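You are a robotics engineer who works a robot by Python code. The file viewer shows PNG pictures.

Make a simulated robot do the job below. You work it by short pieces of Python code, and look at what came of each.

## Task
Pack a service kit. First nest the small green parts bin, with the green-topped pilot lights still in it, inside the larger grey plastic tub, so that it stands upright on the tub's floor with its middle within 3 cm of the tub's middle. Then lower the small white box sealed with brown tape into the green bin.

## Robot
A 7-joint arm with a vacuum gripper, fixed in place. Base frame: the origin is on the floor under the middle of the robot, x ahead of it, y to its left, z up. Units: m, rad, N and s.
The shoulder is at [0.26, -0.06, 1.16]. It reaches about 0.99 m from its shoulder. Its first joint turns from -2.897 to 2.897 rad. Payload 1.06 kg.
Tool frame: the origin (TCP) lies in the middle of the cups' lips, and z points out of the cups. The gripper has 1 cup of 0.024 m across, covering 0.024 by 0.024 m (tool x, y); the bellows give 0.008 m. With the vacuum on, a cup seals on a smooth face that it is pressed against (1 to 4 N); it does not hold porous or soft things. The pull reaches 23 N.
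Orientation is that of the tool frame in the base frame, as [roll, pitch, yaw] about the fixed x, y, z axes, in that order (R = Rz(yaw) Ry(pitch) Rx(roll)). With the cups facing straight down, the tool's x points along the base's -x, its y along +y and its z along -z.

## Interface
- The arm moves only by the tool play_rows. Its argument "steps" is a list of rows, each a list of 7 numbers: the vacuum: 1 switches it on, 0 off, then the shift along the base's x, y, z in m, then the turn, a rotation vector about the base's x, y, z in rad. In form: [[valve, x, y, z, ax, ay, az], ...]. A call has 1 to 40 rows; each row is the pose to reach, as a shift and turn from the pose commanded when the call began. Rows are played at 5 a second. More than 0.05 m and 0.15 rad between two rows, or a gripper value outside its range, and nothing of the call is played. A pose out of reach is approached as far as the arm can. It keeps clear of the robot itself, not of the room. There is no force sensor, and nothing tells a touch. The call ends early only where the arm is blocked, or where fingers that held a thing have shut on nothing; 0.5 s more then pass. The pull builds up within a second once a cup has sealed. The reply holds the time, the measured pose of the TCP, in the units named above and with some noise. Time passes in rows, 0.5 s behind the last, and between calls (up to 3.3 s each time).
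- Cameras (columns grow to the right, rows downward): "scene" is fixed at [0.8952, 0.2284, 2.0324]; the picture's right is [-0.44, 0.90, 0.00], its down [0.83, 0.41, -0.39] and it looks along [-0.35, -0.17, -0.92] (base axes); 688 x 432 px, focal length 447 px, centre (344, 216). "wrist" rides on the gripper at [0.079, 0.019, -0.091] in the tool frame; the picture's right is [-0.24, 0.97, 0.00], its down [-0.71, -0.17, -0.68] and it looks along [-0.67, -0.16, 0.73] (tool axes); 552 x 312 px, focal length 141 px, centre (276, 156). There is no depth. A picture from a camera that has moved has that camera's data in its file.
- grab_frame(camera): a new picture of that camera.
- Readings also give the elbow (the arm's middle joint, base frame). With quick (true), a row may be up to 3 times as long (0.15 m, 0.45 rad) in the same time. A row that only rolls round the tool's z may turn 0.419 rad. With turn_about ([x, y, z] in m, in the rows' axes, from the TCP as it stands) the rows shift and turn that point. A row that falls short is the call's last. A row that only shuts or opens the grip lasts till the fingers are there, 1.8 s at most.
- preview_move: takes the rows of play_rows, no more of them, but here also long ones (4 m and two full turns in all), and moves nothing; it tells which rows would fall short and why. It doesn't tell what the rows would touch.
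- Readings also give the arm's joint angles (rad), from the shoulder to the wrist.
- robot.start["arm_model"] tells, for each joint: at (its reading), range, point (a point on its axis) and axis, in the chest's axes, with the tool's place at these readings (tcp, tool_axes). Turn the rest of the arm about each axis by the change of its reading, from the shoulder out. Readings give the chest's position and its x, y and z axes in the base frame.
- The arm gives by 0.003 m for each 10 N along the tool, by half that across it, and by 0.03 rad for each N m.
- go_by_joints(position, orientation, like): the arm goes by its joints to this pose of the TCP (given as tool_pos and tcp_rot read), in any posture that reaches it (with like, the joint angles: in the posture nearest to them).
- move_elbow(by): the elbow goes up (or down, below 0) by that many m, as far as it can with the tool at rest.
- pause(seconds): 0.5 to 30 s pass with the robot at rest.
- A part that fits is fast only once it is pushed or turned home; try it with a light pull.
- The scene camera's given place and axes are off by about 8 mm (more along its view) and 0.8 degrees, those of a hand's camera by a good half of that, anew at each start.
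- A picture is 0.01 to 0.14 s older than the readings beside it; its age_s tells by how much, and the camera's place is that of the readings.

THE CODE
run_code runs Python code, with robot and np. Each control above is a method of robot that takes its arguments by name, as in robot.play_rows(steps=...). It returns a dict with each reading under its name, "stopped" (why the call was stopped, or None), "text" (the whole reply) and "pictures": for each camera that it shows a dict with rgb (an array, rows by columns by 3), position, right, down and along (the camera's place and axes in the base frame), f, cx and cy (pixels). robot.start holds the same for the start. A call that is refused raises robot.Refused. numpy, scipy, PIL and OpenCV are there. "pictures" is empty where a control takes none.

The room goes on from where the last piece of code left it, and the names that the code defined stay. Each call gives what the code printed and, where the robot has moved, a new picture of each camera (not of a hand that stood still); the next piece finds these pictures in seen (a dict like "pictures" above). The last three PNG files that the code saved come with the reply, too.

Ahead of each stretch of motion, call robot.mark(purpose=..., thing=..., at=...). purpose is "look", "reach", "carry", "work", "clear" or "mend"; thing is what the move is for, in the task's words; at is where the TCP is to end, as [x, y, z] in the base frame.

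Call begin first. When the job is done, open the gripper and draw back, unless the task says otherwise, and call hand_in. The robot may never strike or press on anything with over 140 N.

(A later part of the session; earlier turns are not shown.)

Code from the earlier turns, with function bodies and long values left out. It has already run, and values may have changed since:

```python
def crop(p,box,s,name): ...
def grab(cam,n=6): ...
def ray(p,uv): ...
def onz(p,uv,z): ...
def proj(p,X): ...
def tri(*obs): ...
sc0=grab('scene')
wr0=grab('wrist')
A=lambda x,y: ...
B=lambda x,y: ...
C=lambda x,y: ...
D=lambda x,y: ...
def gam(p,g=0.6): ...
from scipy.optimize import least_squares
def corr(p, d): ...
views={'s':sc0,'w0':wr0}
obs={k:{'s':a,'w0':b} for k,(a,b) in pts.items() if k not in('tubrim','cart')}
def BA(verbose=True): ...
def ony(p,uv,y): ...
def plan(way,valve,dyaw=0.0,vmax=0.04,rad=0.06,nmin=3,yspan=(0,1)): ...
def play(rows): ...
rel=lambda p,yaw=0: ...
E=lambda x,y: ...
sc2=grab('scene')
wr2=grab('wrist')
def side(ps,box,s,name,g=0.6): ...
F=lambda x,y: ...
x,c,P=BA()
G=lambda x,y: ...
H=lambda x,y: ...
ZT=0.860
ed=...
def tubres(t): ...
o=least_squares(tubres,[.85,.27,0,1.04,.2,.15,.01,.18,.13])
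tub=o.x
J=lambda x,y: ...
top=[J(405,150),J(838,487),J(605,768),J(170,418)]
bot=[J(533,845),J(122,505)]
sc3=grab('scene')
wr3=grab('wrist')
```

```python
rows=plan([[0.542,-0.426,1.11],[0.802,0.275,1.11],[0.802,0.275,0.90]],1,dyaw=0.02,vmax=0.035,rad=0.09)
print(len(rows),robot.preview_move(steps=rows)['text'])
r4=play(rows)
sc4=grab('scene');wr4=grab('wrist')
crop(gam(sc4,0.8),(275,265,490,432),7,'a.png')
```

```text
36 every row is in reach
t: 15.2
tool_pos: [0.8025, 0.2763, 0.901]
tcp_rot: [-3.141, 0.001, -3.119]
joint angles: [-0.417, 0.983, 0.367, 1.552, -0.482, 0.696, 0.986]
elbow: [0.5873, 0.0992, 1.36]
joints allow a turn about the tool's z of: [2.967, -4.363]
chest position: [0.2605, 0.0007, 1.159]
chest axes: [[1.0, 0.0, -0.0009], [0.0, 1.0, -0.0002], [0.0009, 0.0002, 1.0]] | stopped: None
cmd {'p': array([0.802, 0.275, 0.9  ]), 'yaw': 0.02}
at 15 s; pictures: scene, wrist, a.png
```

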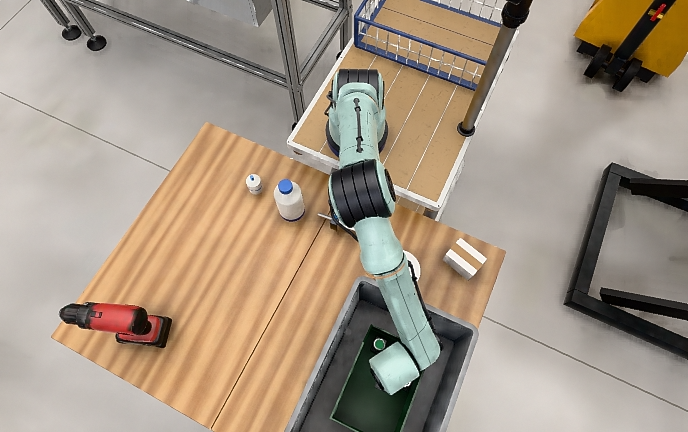

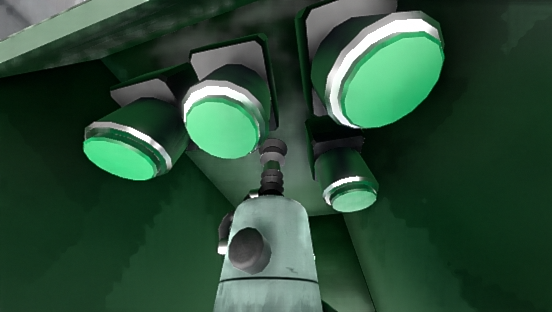

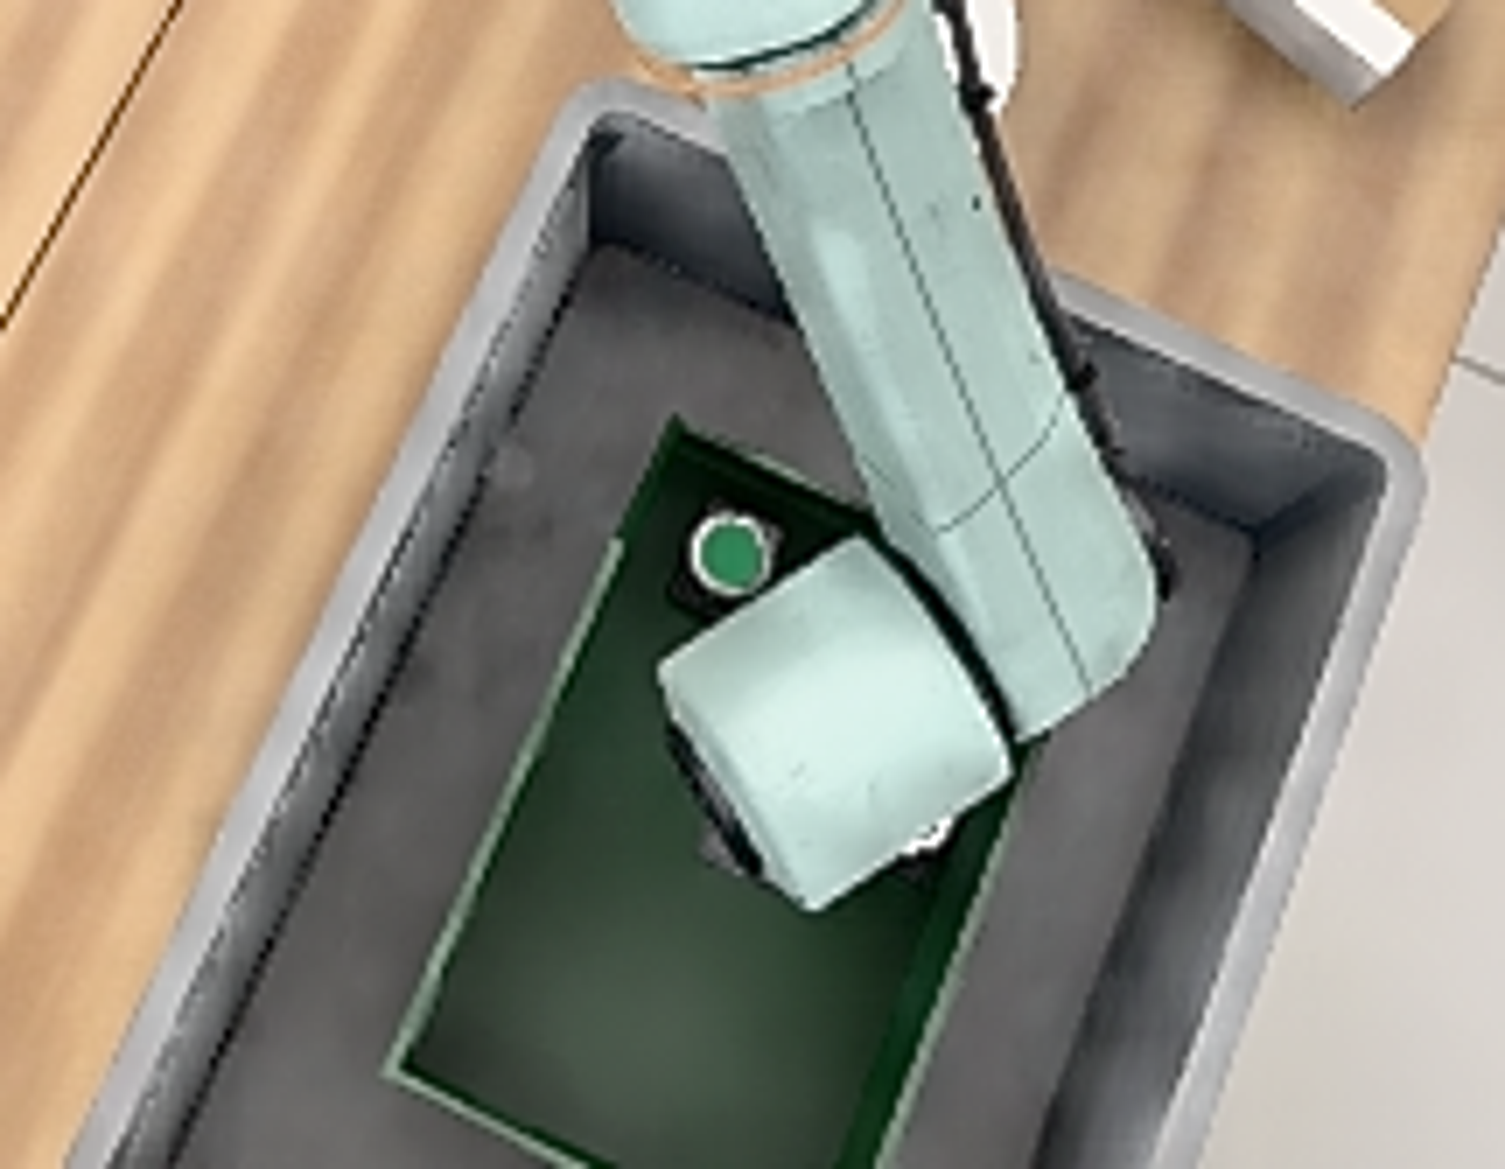

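```python
dz=0.901-0.8655
a=onz(c['s'],G(384,1076),0.9706+dz);b=onz(c['s'],G(674,413),0.914+dz);e=onz(c['s'],G(612,540),0.9706+dz);f1=onz(c['s'],G(1025,780),0.9706+dz);f2=onz(c['s'],G(888,1160),0.9706+dz)
print(a,b,e,f1,f2)
print('wrist housing',onz(c['s'],G(1170,590),1.1),onz(c['s'],G(1120,680),1.1))
```

```text
[0.93391283 0.19699439 1.0061    ] [0.70737677 0.18989033 0.9495    ] [0.76225922 0.19107026 1.0061    ] [0.77073148 0.33709807 1.0061    ] [0.88739557 0.34158998 1.0061    ]
wrist housing [0.71564344 0.34473597 1.1       ] [0.74510679 0.34109247 1.1       ]
at 15 s; pictures: none, as the robot has not moved
```

```python
robot.mark(purpose='carry',thing='small green parts bin',at=[0.805,0.277,0.867])
r5=play(plan([[0.805,0.277,0.866]],1,vmax=0.011))
sc5=grab('scene');wr5=grab('wrist')
side([wr4,wr5],(0,0,460,240),2,'a.png')
print(wr4['position'],wr5['position'],wr4['along'],wr5['along'])
```

```text
t: 16.7
tool_pos: [0.8026, 0.2787, 0.8684]
tcp_rot: [3.14, 0.001, -3.119]
joint angles: [-0.433, 1.042, 0.344, 1.525, -0.496, 0.658, 0.991]
elbow: [0.5971, 0.1116, 1.3382]
joints allow a turn about the tool's z of: [2.793, -4.363]
chest position: [0.2604, 0.0007, 1.159]
chest axes: [[1.0, 0.0, -0.0008], [0.0, 1.0, -0.0001], [0.0008, 0.0001, 1.0]] | stopped: None
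cmd {'p': array([0.805, 0.277, 0.866]), 'yaw': 0.02}
[0.7226 0.2947 0.9918] [0.7244 0.2954 0.9587] [ 0.6698 -0.1451 -0.7283] [ 0.6693 -0.1464 -0.7284]
at 17 s; pictures: scene, wrist, a.png
```

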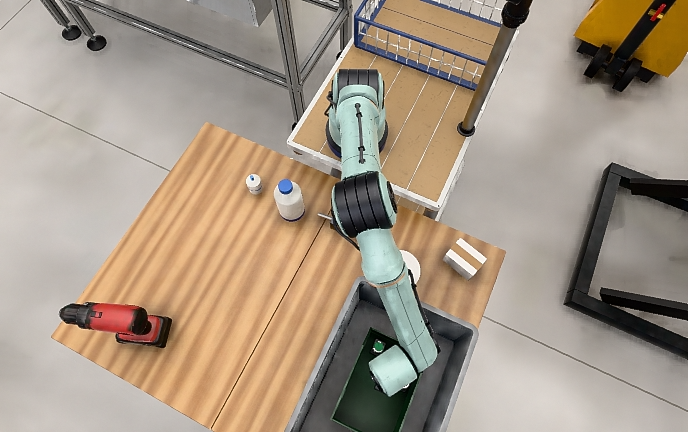

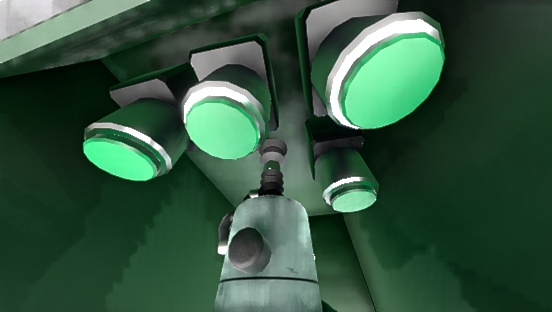

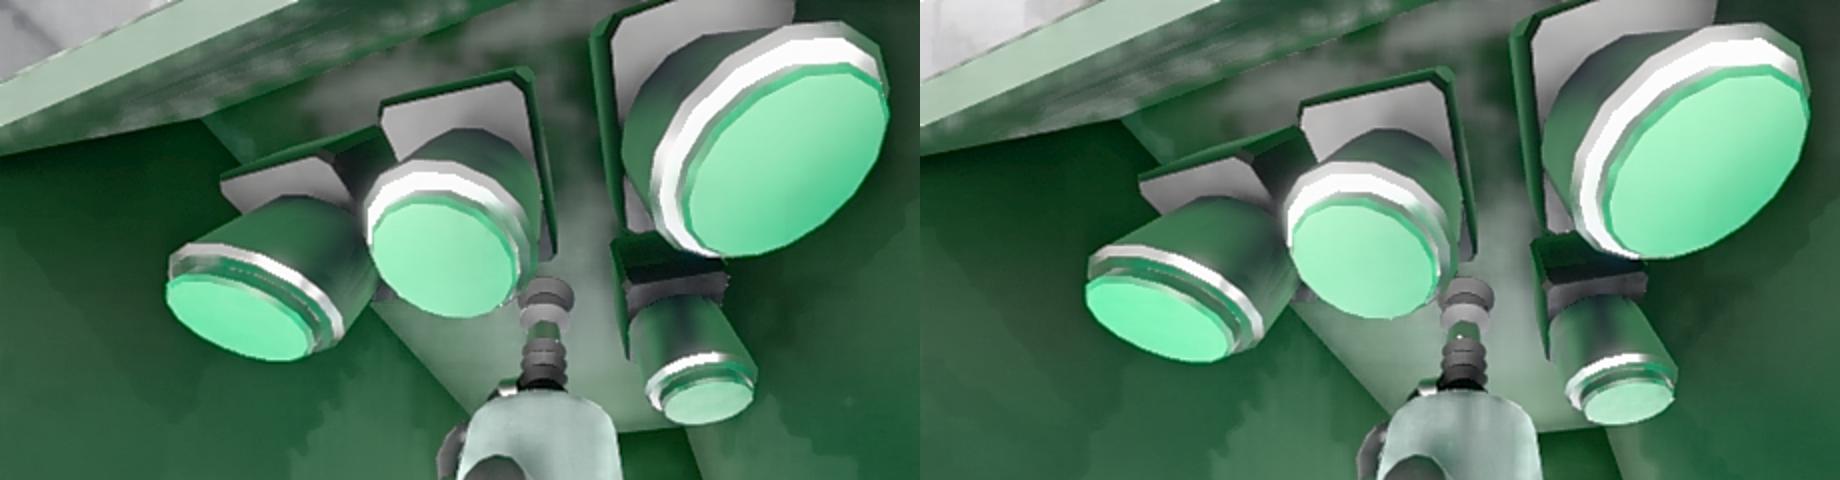

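```python
up=[0.77,0.283,1.10]
robot.mark(purpose='clear',thing='small green parts bin',at=up)
rows=[[0,0,0,0,0,0,0]]*4+plan([[0.805,0.277,1.06],up],0,vmax=0.04,rad=0.05)
r6=play(rows)
sc6=grab('scene');wr6=grab('wrist')
crop(gam(wr6,0.7),(0,0,552,312),3,'a.png')
crop(gam(sc6,0.8),(275,265,490,432),7,'b.png')
```

```text
t: 20.6
tool_pos: [0.7685, 0.284, 1.1013]
tcp_rot: [-3.141, 0.001, -3.119]
joint angles: [-0.377, 0.656, 0.489, 1.571, -0.346, 1.002, 0.944]
elbow: [0.5131, 0.061, 1.464]
joints allow a turn about the tool's z of: [2.793, -4.538]
chest position: [0.2607, 0.0009, 1.1589]
chest axes: [[1.0, 0.0, -0.0011], [0.0, 1.0, -0.0003], [0.0011, 0.0003, 1.0]] | stopped: None
cmd {'p': array([0.77 , 0.283, 1.1  ]), 'yaw': 0.02}
at 21 s; pictures: scene, wrist, a.png, b.png
```

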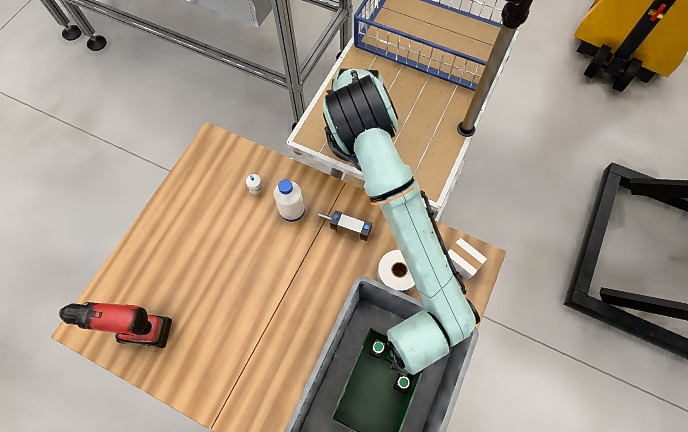

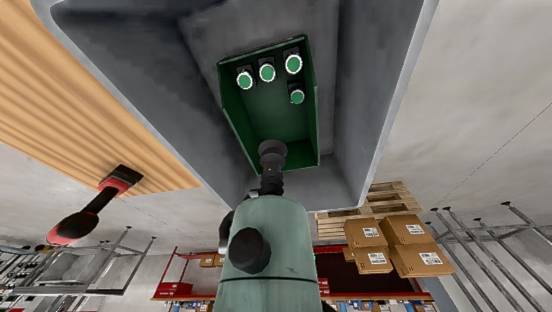

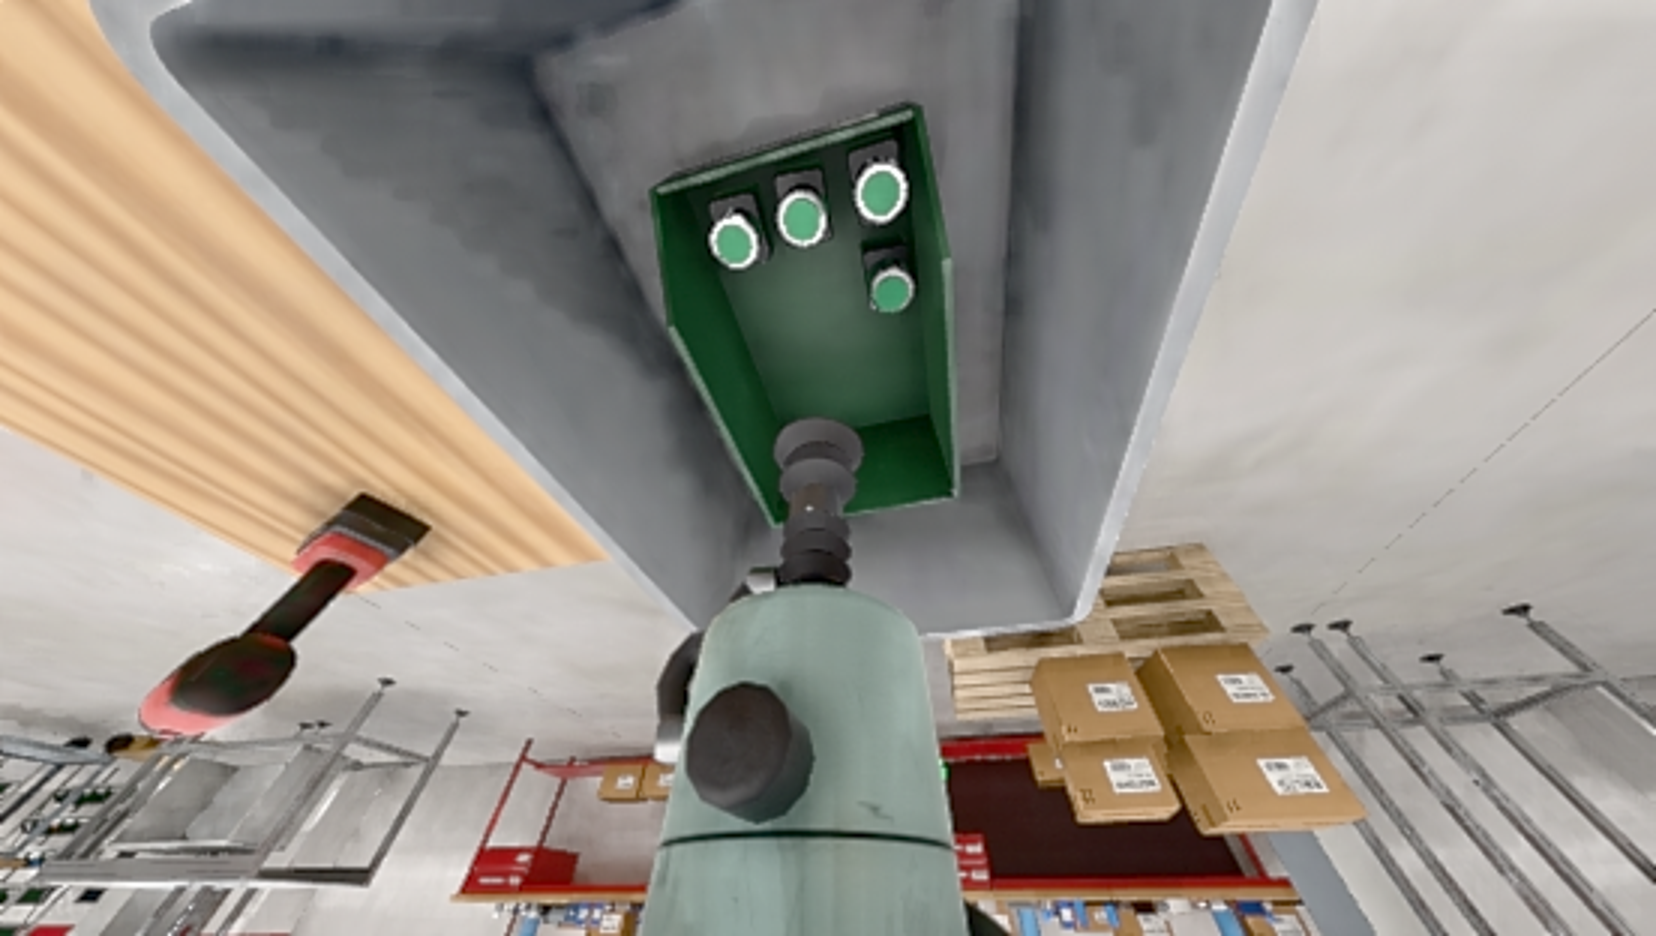

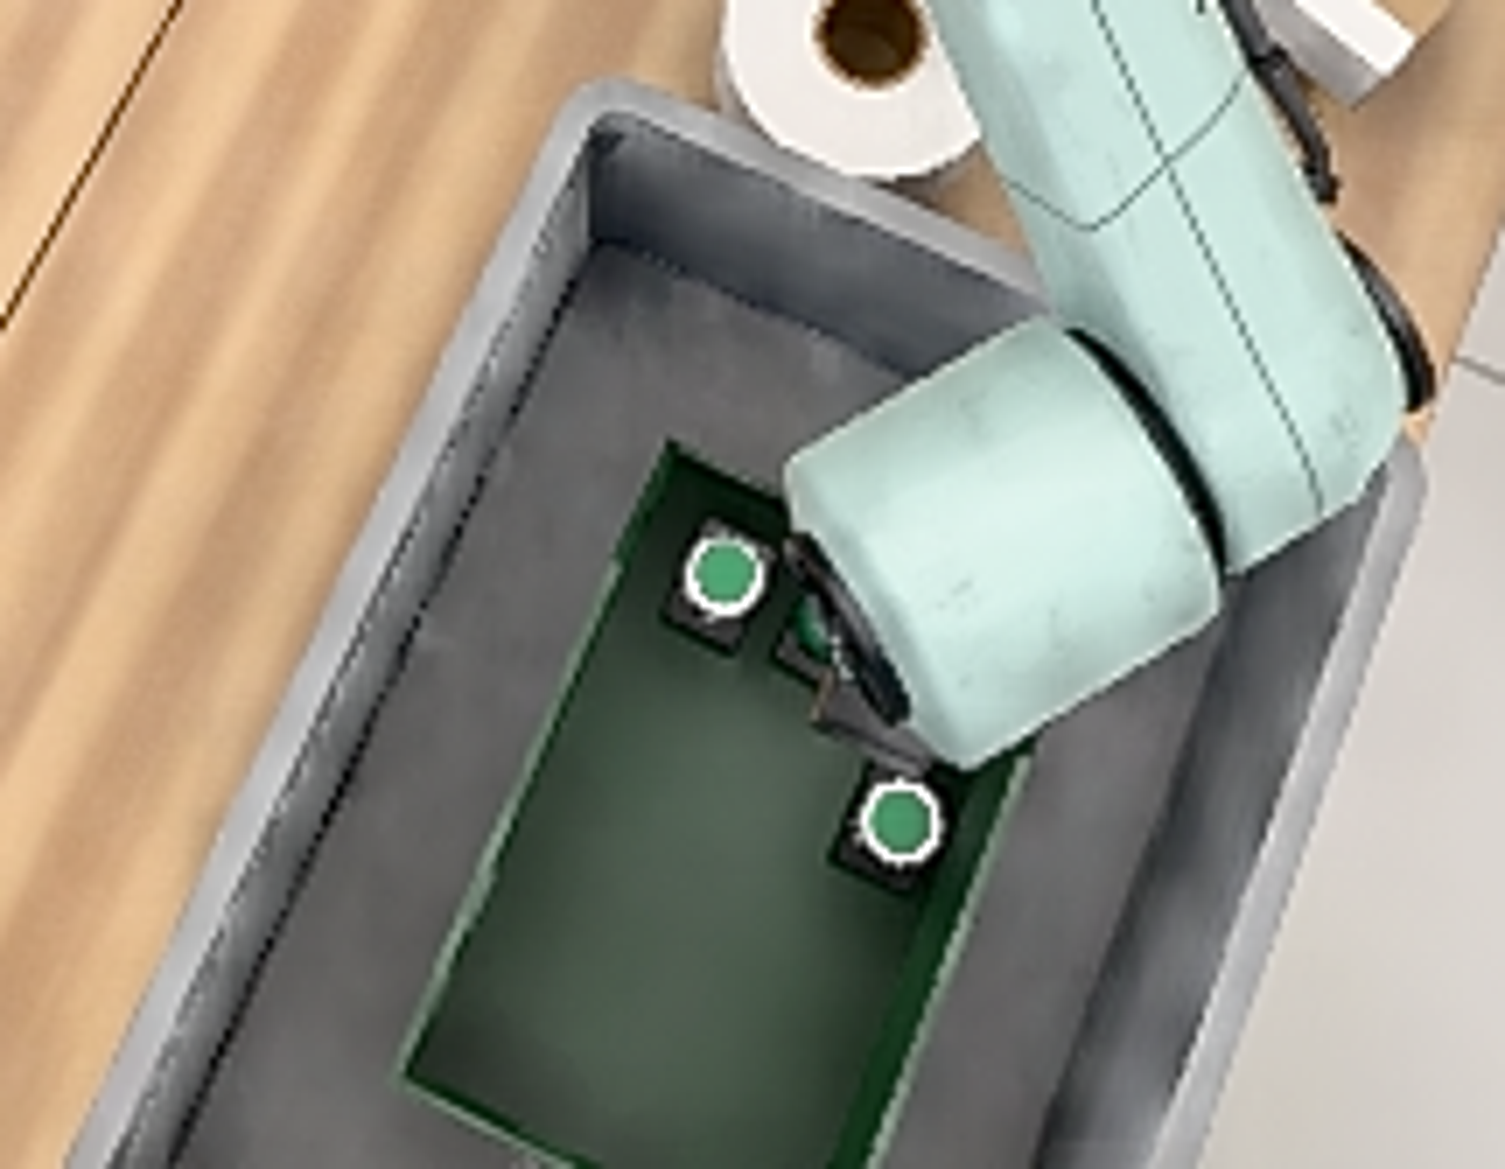

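```python
views['w6']=wr6;views['w5']=wr5
obs['m1']={'s':G(725,574),'w6':F(734,243),'w5':(120.3,160.5)}
obs['m4']={'s':G(900,822),'w6':F(891,291),'w5':(353.8,200.8)}
obs['mlip-']={'s':G(668,437),'w6':F(650,190)}
obs['msh-']={'s':G(609,563),'w6':F(666,327)}
obs['mBT-']={'s':G(388,1081),'w6':F(771,526)}
obs['msh+']={'s':G(1030,757),'w6':F(952,259)}
x,c,P=BA(False);print(x[:13].round(4))
for n in obs:
    if n[0]=='m': print(n,P[n].round(4),{v:(proj(c[v],P[n])-uv).round(1).tolist() for v,uv in obs[n].items()})
ed+=[('w6',F(200,154),'ro',2),('w6',F(600,548),'ro',2),('w6',F(1314,20),'ro',3),('w6',F(1110,560),'ro',3),('w6',F(950,639),'ro',1),('w6',F(1060,629),'ro',1),
('w6',F(950,632),'ri',1),('w6',F(1050,623),'ri',1),('w6',F(1265,20),'ri',3),('w6',F(1090,560),'ri',3),('w6',F(980,461),'f',1),('w6',F(1000,400),'f',3),('w6',F(1018,40),'f',3),('w6',F(650,12),'f',0)]
o=least_squares(tubres,tub);tub=o.x;print(tub.round(4),o.fun.round(1))
cs=np.array([onz(c['w6'],F(650,190),.917),onz(c['w6'],F(921,105),.917),onz(c['w6'],F(958,497),.9735),onz(c['w6'],F(771,526),.9735)])
print(cs.round(4),'bin middle',cs.mean(0)[:2],'off',cs.mean(0)[:2]-tub[:2])
print('l4 base',onz(c['s'],G(827,858),.869),onz(c['s'],G(905,898),.869))
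print([onz(c['s'],u,x[12]).round(4) for u in bot])
for z in [.9,.91]: print(z,[onz(c['s'],u,z).round(4) for u in top],np.mean([onz(c['s'],u,z) for u in top],0))
print('pole',onz(c['s'],(466,129),.965),'cart',onz(c['s'],(439,208),.965))
```

```text
[ 1.200e-03  7.000e-04 -1.700e-02  2.400e-03 -1.360e-02  4.400e-03
  2.000e-03  1.700e-03  9.000e-04  3.700e-03 -4.700e-03 -4.900e-03
  8.571e-01]
m1 [0.7499 0.2337 0.9232] {'s': [0.0, 0.2], 'w6': [-0.1, -0.1], 'w5': [-0.0, -0.0]}
m4 [0.7964 0.3204 0.9234] {'s': [0.3, -0.1], 'w6': [0.4, -0.1], 'w5': [-0.1, 0.0]}
mlip- [0.716  0.1966 0.9179] {'s': [0.1, 0.6], 'w6': [-0.3, -0.1]}
msh- [0.7699 0.1972 0.9752] {'s': [-0.1, -0.2], 'w6': [0.1, 0.0]}
mBT- [0.9419 0.2021 0.9745] {'s': [-0.2, -0.2], 'w6': [0.3, 0.0]}
msh+ [0.7654 0.3456 0.9804] {'s': [0.2, 0.0], 'w6': [-0.1, 0.0]}
[0.8296 0.2752 0.0218 1.0368 0.1999 0.15   0.0123 0.184  0.1323] [ 0.8  0.   0.2 -0.2  0.3 -0.   0.1 -0.2 -0.3  0.3 -0.2 -0.2  0.5  0.6
  0.2  0.3 -0.1  0.8 -1.4 -0.3 -1.6 -1.1 -1.  -0.8 -0.2 -0.1  0.5 -0.1
  0.2  0.4  0.2 -0.  -0.5 -0.4 -0.7 -1.8 -0.8 -0.6  0.2 -0.1  1.   1.3
  1.1  1.4  0.3 -0.   0.2 -0.   0.2  0.2]
[[0.7163 0.1965 0.917 ]
 [0.7121 0.3447 0.917 ]
 [0.939  0.3486 0.9735]
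 [0.9429 0.2009 0.9735]] bin middle [0.82756007 0.27266366] off [-0.00200935 -0.00249186]
l4 base [0.81403679 0.30577463 0.869     ] [0.81394595 0.33549778 0.869     ]
[array([0.4744, 0.3799, 0.8571]), array([0.4486, 0.2953, 0.8571])]
0.9 [array([0.3847, 0.3132, 0.9   ]), array([0.4096, 0.3991, 0.9   ]), array([0.4724, 0.3807, 0.9   ]), array([0.4471, 0.2947, 0.9   ])] [0.42846229 0.3469272  0.9       ]
0.91 [array([0.3892, 0.3125, 0.91  ]), array([0.4139, 0.3976, 0.91  ]), array([0.4761, 0.3794, 0.91  ]), array([0.4511, 0.2942, 0.91  ])] [0.43258187 0.34593187 0.91      ]
pole [0.09516849 0.20696065 0.965     ] cart [0.36049199 0.2289432  0.965     ]
at 21 s; pictures: none, as the robot has not moved
```

```python
pg=[0.4305,0.3465,0.955]
robot.mark(purpose='reach',thing='small white box sealed with brown tape',at=pg)
rows=plan([[0.4305,0.3465,1.10],pg],0,vmax=0.045,rad=0.12)
pv=robot.preview_move(steps=rows)['text'];print(len(rows),pv)
assert 'every row' in pv
r7=play(rows)
sc7=grab('scene');wr7=grab('wrist')
crop(gam(wr7,1.2),(190,40,370,200),8,'a.png')
crop(sc7,(400,180,560,320),6,'b.png')
```

```text
15 every row is in reach
t: 24.0
tool_pos: [0.4297, 0.3463, 0.9562]
tcp_rot: [-3.141, -0.001, -3.119]
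joint angles: [-1.018, 0.581, 0.346, 2.272, -0.545, 0.367, 1.801]
elbow: [0.3848, 0.1666, 1.4861]
joints allow a turn about the tool's z of: [2.094, -5.411]
chest position: [0.2604, 0.0012, 1.1589]
chest axes: [[1.0, 0.0, -0.0009], [0.0, 1.0, -0.0006], [0.0009, 0.0006, 1.0]] | stopped: None
cmd {'p': array([0.4305, 0.3465, 0.955 ]), 'yaw': 0.02}
at 24 s; pictures: scene, wrist, a.png, b.png
```

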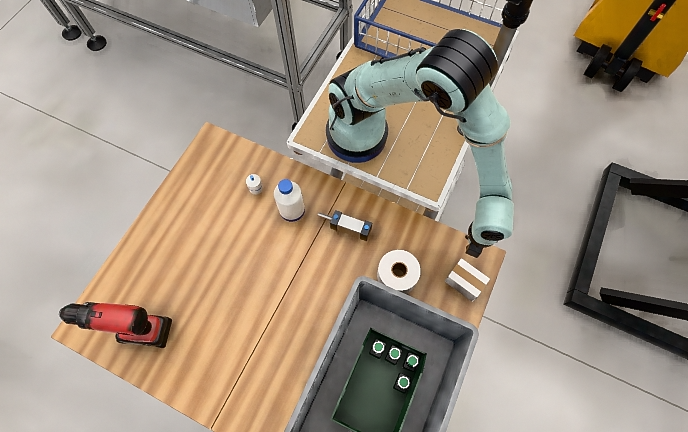

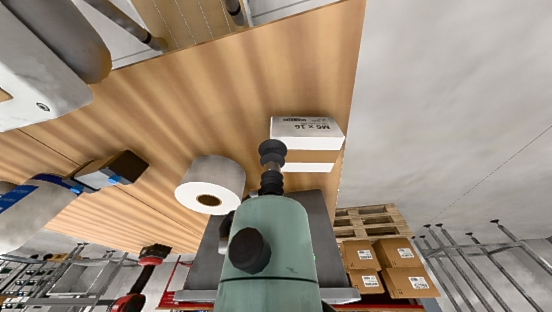

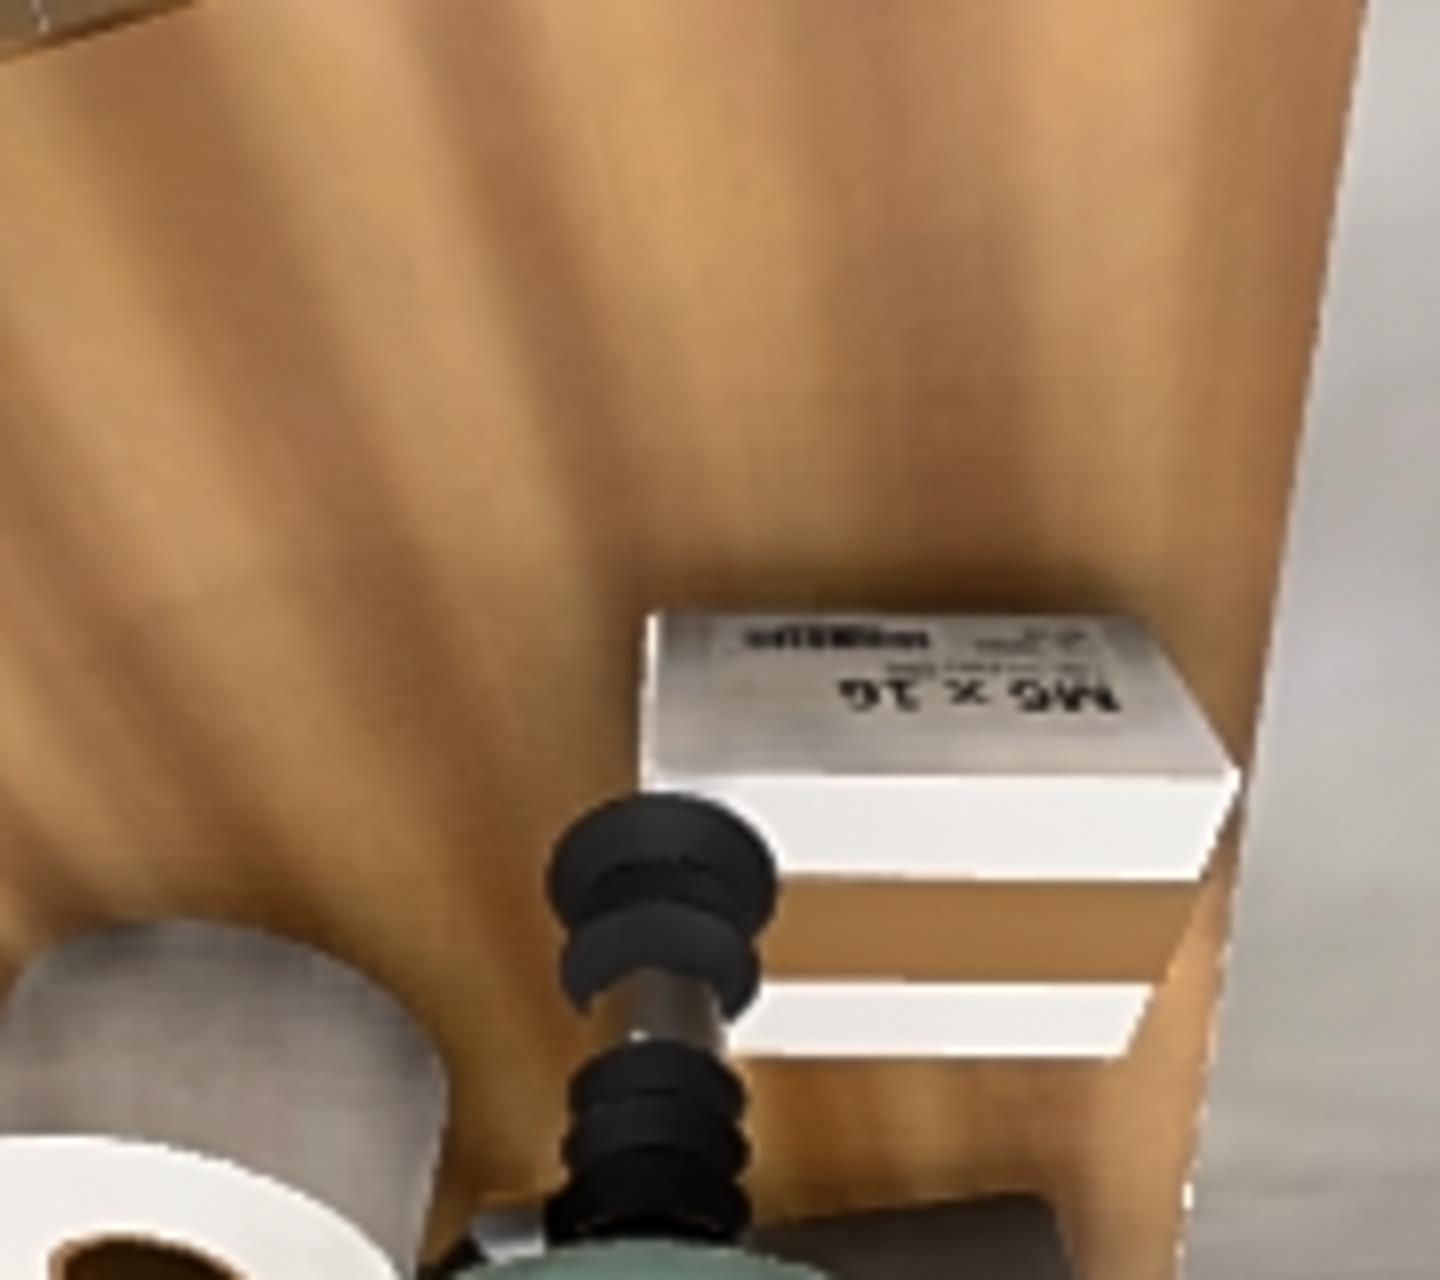

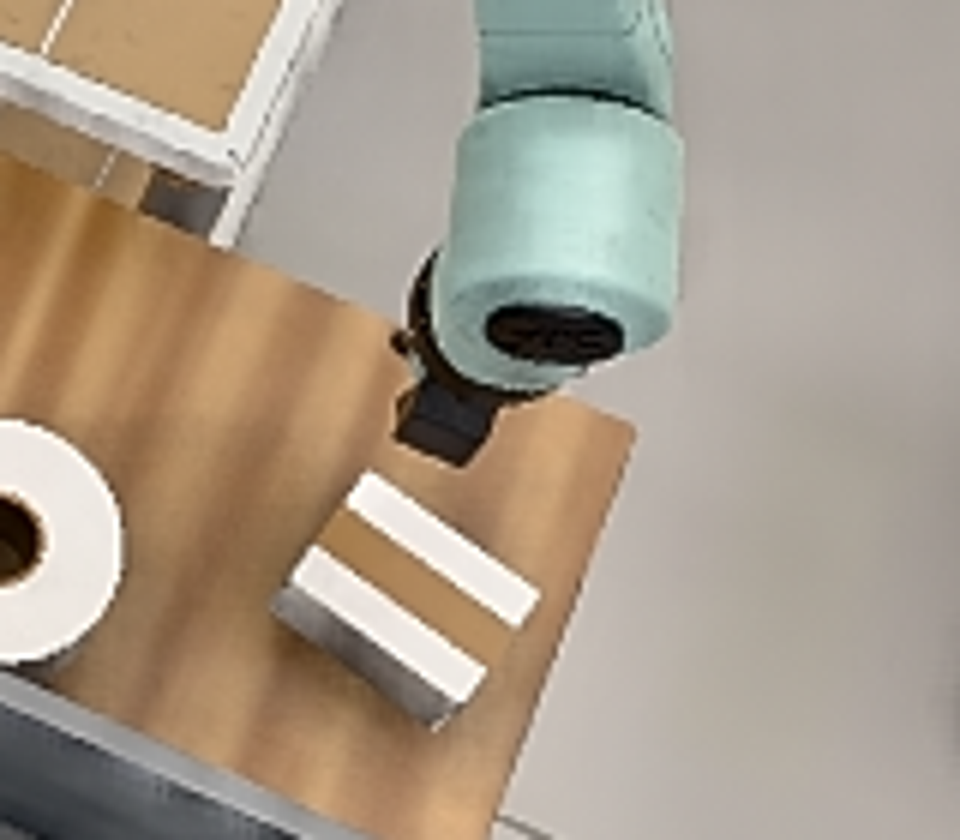

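```python
K=lambda x,y:(190+x/8,40+y/8)
L_=lambda x,y:(400+x/6,180+y/6)
views['w7']=wr7
obs['x0']={'s':L_(369,469),'w7':K(640,776)}
obs['x1']={'s':L_(542,594),'w7':K(1243,774)}
obs['x2']={'s':L_(461,705),'w7':K(1123,1057)}
obs['xtc']={'s':L_(637,431),'w7':(366.8,-6)}
del obs['xtc']
obs['roll']['w7']=(209,200)
x,c,P=BA(False);print(x[:13].round(4))
for n in ['x0','x1','x2','roll','m1','m4','mBT-']: print(n,P[n].round(4),{v:(proj(c[v],P[n])-uv).round(1).tolist() for v,uv in obs[n].items()})
zt=np.mean([P[n][2] for n in['x0','x1','x2']])
tp=np.array([onz(c['s'],u,zt) for u in [L_(369,469),L_(542,594),L_(461,705),L_(287,577)]]);print(zt,tp.round(4),tp.mean(0),(P['x0']+P['x2'])/2)
print('bottom',onz(c['w7'],K(648,610),.86),onz(c['w7'],K(1140,616),.86))
d=P['x1']-P['x0'];print(np.degrees(np.arctan2(d[1],d[0])),np.linalg.norm(d),np.linalg.norm(P['x2']-P['x1']))
sc7b=grab('scene');wr7b=grab('wrist')
side([wr7,wr7b],(250,100,360,190),6,'a.png',1.0)
df=np.abs(sc7b['rgb'].astype(int)-sc0['rgb']).clip(0,85)*3
crop(df.astype(np.uint8),(0,0,688,432),2,'b.png')
```

```text
[-5.000e-04 -2.000e-04 -1.840e-02  1.400e-03 -1.210e-02  4.800e-03
  2.000e-03  1.700e-03  1.200e-03  3.900e-03 -4.300e-03 -3.600e-03
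  8.571e-01]
x0 [0.4445 0.3377 0.9116] {'s': [0.4, 0.3], 'w7': [-0.2, -0.0]}
x1 [0.464  0.424  0.9098] {'s': [0.0, 0.0], 'w7': [-0.0, 0.0]}
x2 [0.5255 0.4093 0.9099] {'s': [0.2, 0.1], 'w7': [-0.1, 0.0]}
roll [0.548  0.2015 0.918 ] {'s': [-0.2, 0.1], 'w0': [0.1, 0.0], 'w7': [-0.0, -0.1]}
m1 [0.7499 0.2339 0.9231] {'s': [0.1, 0.0], 'w6': [-0.1, -0.1], 'w5': [0.0, 0.0]}
m4 [0.797  0.3205 0.923 ] {'s': [0.2, -0.2], 'w6': [0.4, 0.1], 'w5': [-0.1, 0.0]}
mBT- [0.9428 0.202  0.9736] {'s': [-0.2, -0.2], 'w6': [0.4, 0.0]}
0.9103962525773107 [[0.4436 0.3367 0.9104]
 [0.4643 0.4238 0.9104]
 [0.5257 0.4087 0.9104]
 [0.5056 0.3219 0.9104]] [0.48480291 0.37275873 0.91039625] [0.48495866 0.3735015  0.91071652]
bottom [0.44477913 0.33735979 0.86      ] [0.46455604 0.42325568 0.86      ]
77.2511423157739 0.08846745093150493 0.06323070433153917
at 24 s; pictures: a.png, b.png
```

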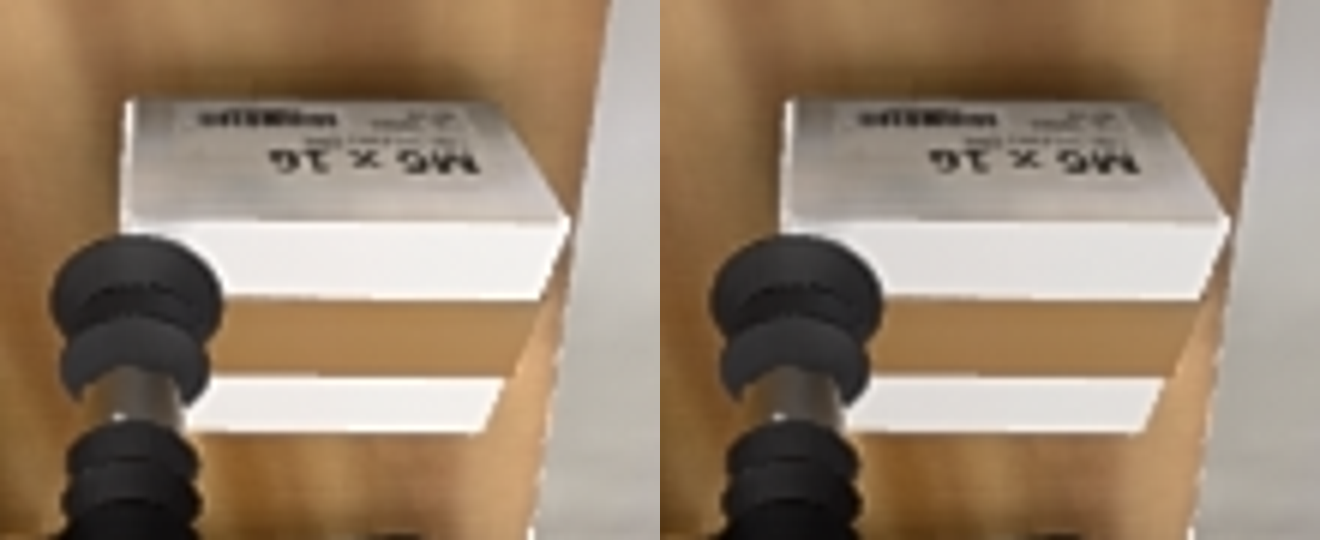

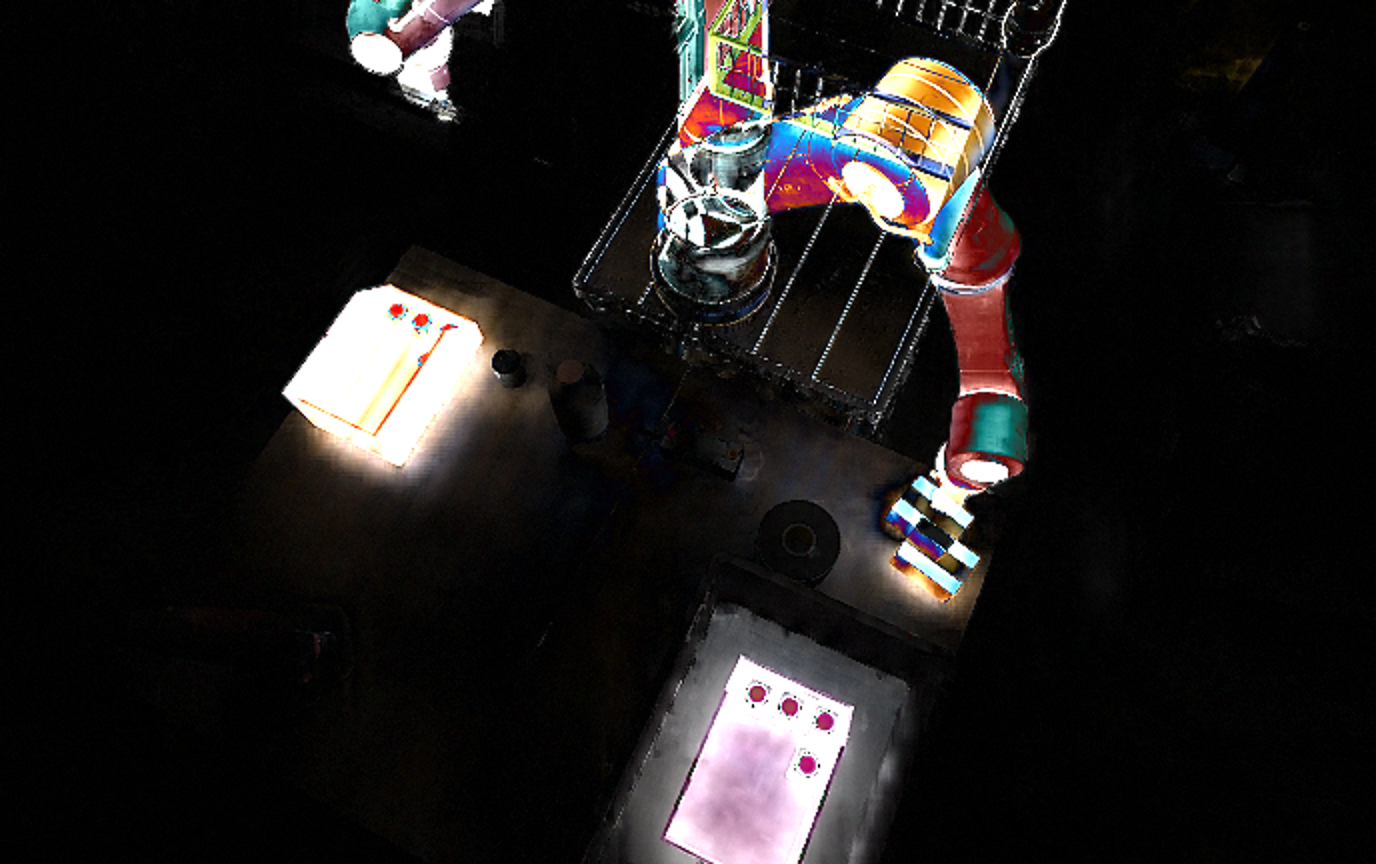

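```python
g=[0.4855,0.373,0.9055]
robot.mark(purpose='reach',thing='small white box sealed with brown tape',at=g)
rows=plan([[0.4855,0.373,0.95],g],0,vmax=0.02,rad=0.03)
for r_ in rows[-2:]: r_[0]=1
print(np.round(rows,4)[:,:4])
r8=play(rows)
sc8=grab('scene');wr8=grab('wrist')
crop(gam(wr8,1.2),(180,80,370,220),8,'a.png')
```

```text
[[ 0.00e+00  2.20e-03  1.10e-03 -2.00e-04]
 [ 0.00e+00  1.07e-02  5.20e-03 -1.00e-03]
 [ 0.00e+00  2.51e-02  1.21e-02 -2.30e-03]
 [ 0.00e+00  4.23e-02  2.04e-02 -6.80e-03]
 [ 0.00e+00  5.33e-02  2.57e-02 -2.18e-02]
 [ 0.00e+00  5.50e-02  2.65e-02 -3.76e-02]
 [ 1.00e+00  5.50e-02  2.65e-02 -4.71e-02]
 [ 1.00e+00  5.50e-02  2.65e-02 -4.95e-02]]
t: 26.0
tool_pos: [0.4848, 0.374, 0.9071]
tcp_rot: [-3.14, -0.004, -3.121]
joint angles: [-0.972, 0.745, 0.293, 2.114, -0.585, 0.361, 1.724]
elbow: [0.424, 0.2011, 1.4378]
joints allow a turn about the tool's z of: [2.793, -5.236]
chest position: [0.2603, 0.0008, 1.159]
chest axes: [[1.0, 0.0, -0.0008], [0.0, 1.0, -0.0003], [0.0008, 0.0003, 1.0]] | stopped: None
cmd {'p': array([0.4855, 0.373 , 0.9055]), 'yaw': 0.02}
at 26 s; pictures: scene, wrist, a.png
```

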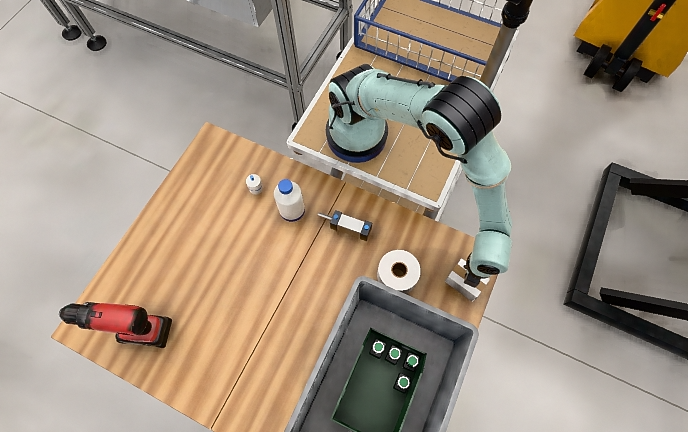

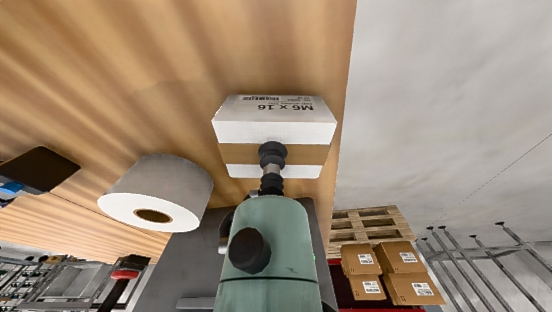

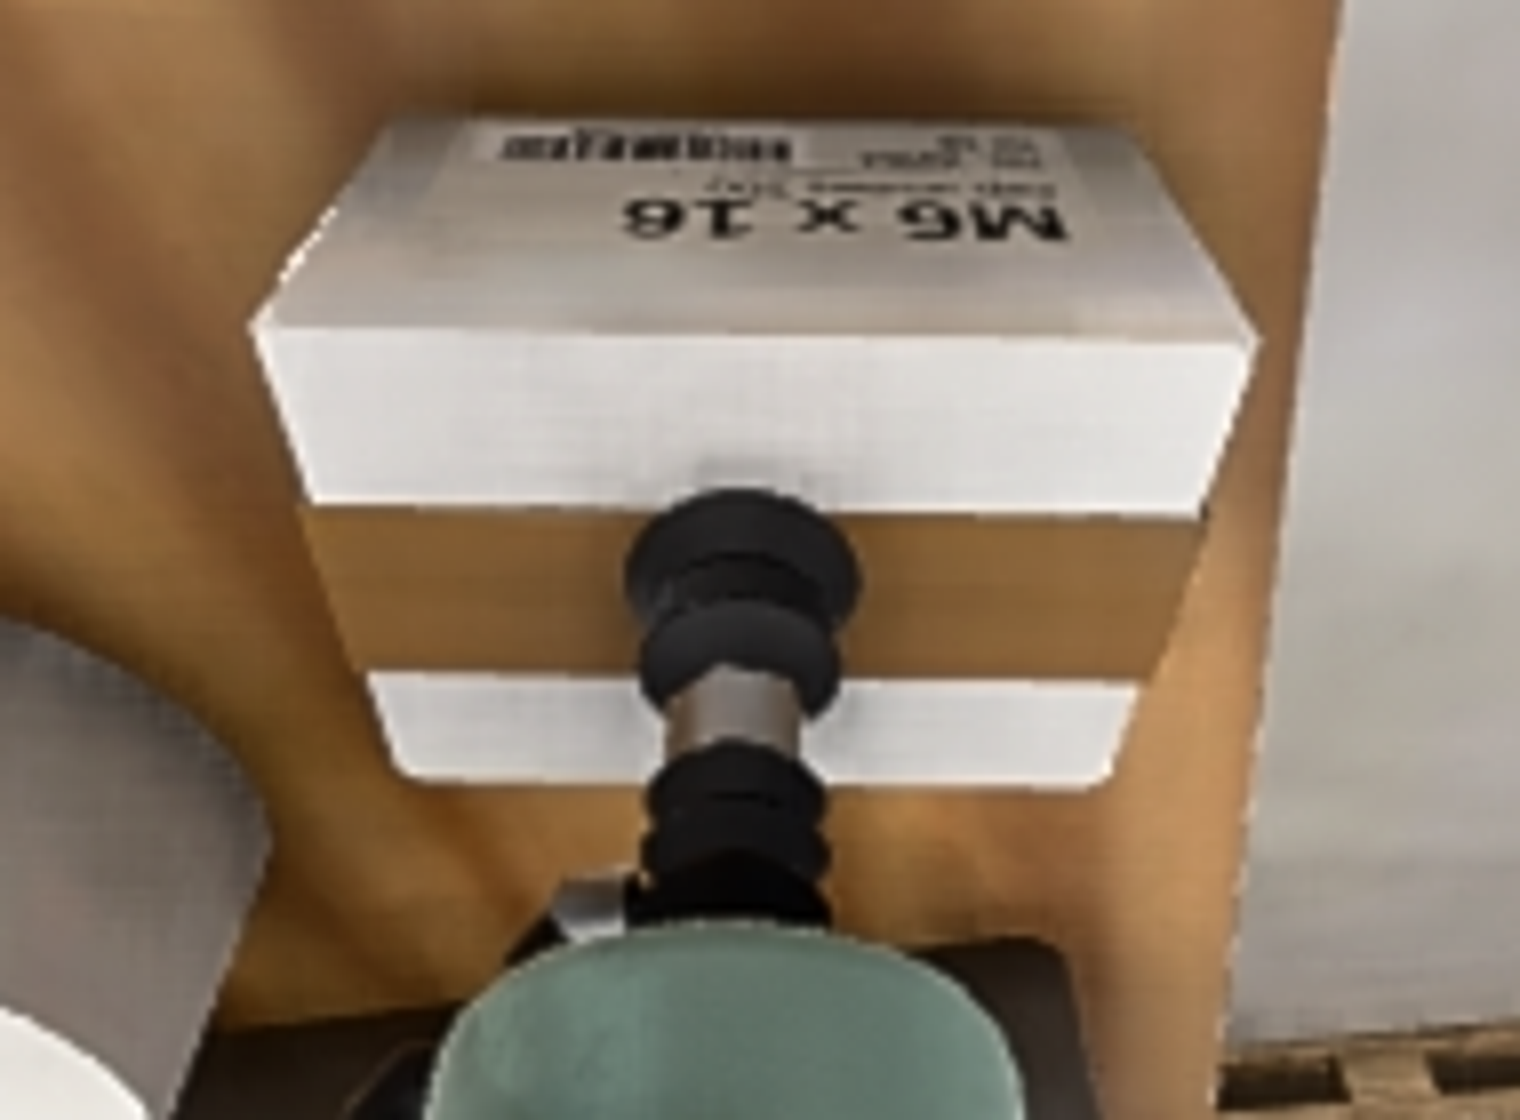

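```python
M_=lambda x,y:(180+x/8,80+y/8)
w8=corr(wr8,x[6:12])
for n,uv in [('x0',M_(247,324)),('x1',M_(1262,342)),('x2',M_(1108,791))]:
    print(n,tri((c['w7'],obs[n]['w7']),(w8,uv)),tri((c['s'],obs[n]['s']),(w8,uv)))
for z in [.904,.907,.910]:
    q=np.array([onz(w8,u,z) for u in [M_(247,324),M_(1262,342),M_(1108,791),M_(398,781)]]);print(z,np.linalg.norm(q[1]-q[0]).round(4),q.mean(0).round(4))
```

```text
x0 (array([0.4496, 0.3364, 0.9041]), [array([-0.,  0.]), array([ 0. , -0.1])]) (array([0.4455, 0.3384, 0.9107]), [array([0.4, 0.8]), array([-3.8, -1.2])])
x1 (array([0.4829, 0.434 , 0.8864]), [array([ 0.1, -0. ]), array([-0.1,  0.1])]) (array([0.4652, 0.424 , 0.9133]), [array([0.3, 0.1]), array([-1.1,  0.2])])
x2 (array([0.5372, 0.4127, 0.9021]), [array([0.5, 0.7]), array([-0.6, -1.1])]) (array([0.526 , 0.41  , 0.9116]), [array([0.6, 0.2]), array([-1.6,  0. ])])
0.904 0.0941 [0.4932 0.3745 0.904 ]
0.907 0.0911 [0.4906 0.3752 0.907 ]
0.91 0.0881 [0.4879 0.3758 0.91  ]
at 26 s; pictures: none, as the robot has not moved
```

```python
robot.mark(purpose='carry',thing='small white box sealed with brown tape',at=[0.878,0.274,0.915])
r9=play(plan([[0.4855,0.373,0.945]],1,vmax=0.014))
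sc9=grab('scene');wr9=grab('wrist')
side([wr8,wr9],(180,80,370,220),4,'a.png',1.0)
```

```text
t: 27.4
tool_pos: [0.4837, 0.3734, 0.9475]
tcp_rot: [-3.138, -0.004, -3.121]
joint angles: [-0.908, 0.668, 0.379, 2.117, -0.545, 0.454, 1.689]
elbow: [0.4226, 0.1726, 1.4606]
joints allow a turn about the tool's z of: [2.793, -5.236]
chest position: [0.2604, 0.0009, 1.159]
chest axes: [[1.0, 0.0, -0.0009], [0.0, 1.0, -0.0003], [0.0009, 0.0003, 1.0]] | stopped: None
cmd {'p': array([0.4855, 0.373 , 0.945 ]), 'yaw': 0.02}
at 27 s; pictures: scene, wrist, a.png
```

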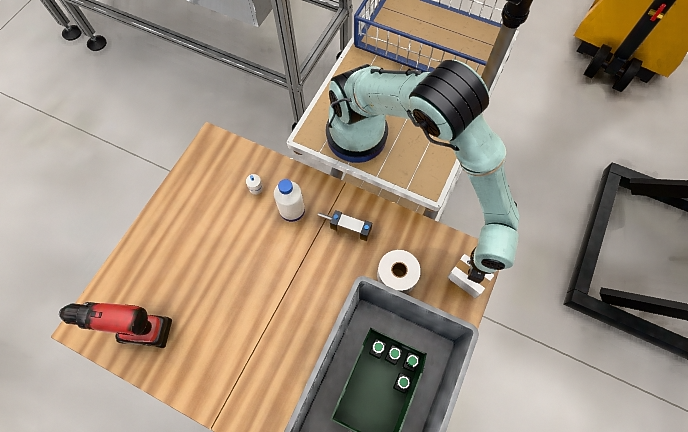

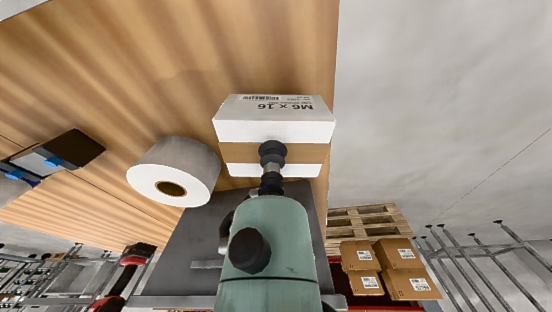

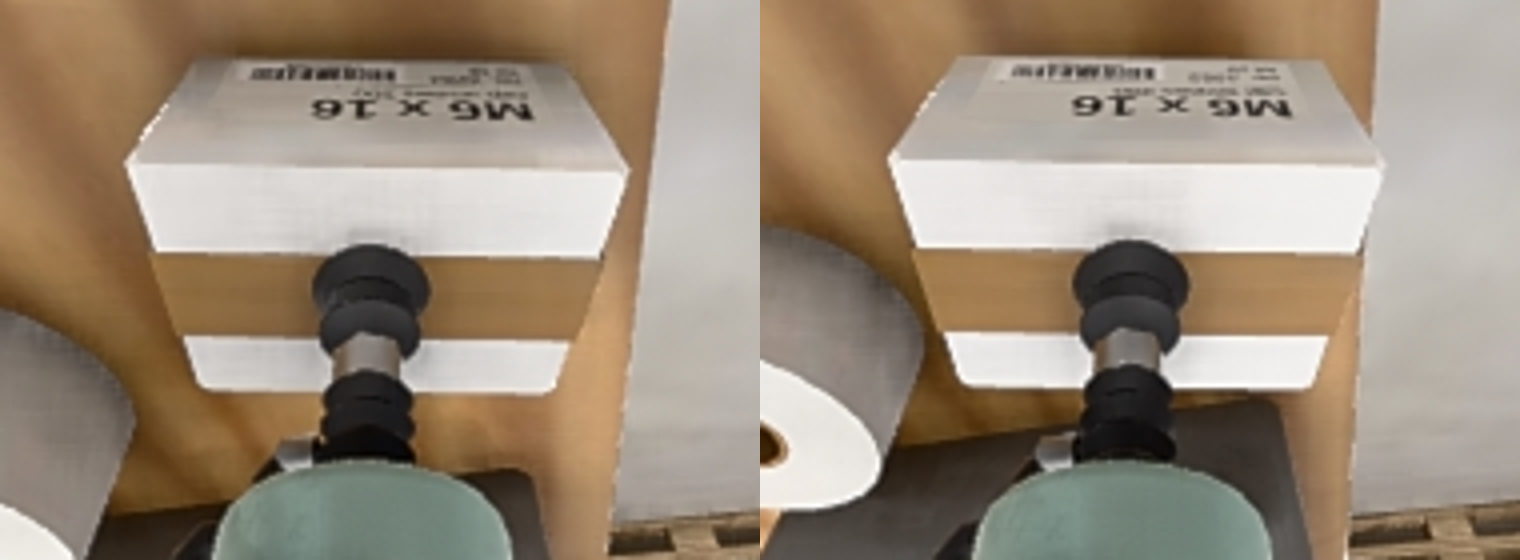

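```python
rows=plan([[0.4855,0.373,1.14],[0.877,0.273,1.14],[0.877,0.273,1.04]],1,dyaw=0.248,vmax=0.035,rad=0.085,yspan=(0.1,0.9))
pv=robot.preview_move(steps=rows)['text'];print(len(rows),pv)
assert 'every row' in pv
r10=play(rows)
sc10=grab('scene');wr10=grab('wrist')
crop(gam(wr10,0.7),(0,0,552,312),3,'a.png')
crop(gam(sc10,0.8),(275,265,490,432),7,'b.png')
```

```text
23 every row is in reach
t: 32.4
tool_pos: [0.8759, 0.2726, 1.0406]
tcp_rot: [3.141, -0.003, -2.871]
joint angles: [-0.293, 0.939, 0.555, 1.239, -0.496, 1.098, 0.618]
elbow: [0.5924, 0.0637, 1.3787]
joints allow a turn about the tool's z of: [2.967, -4.014]
chest position: [0.2606, 0.0007, 1.1589]
chest axes: [[1.0, 0.0, -0.0011], [0.0, 1.0, -0.0002], [0.0011, 0.0002, 1.0]] | stopped: None
cmd {'p': array([0.877, 0.273, 1.04 ]), 'yaw': 0.268}
at 32 s; pictures: scene, wrist, a.png, b.png
```

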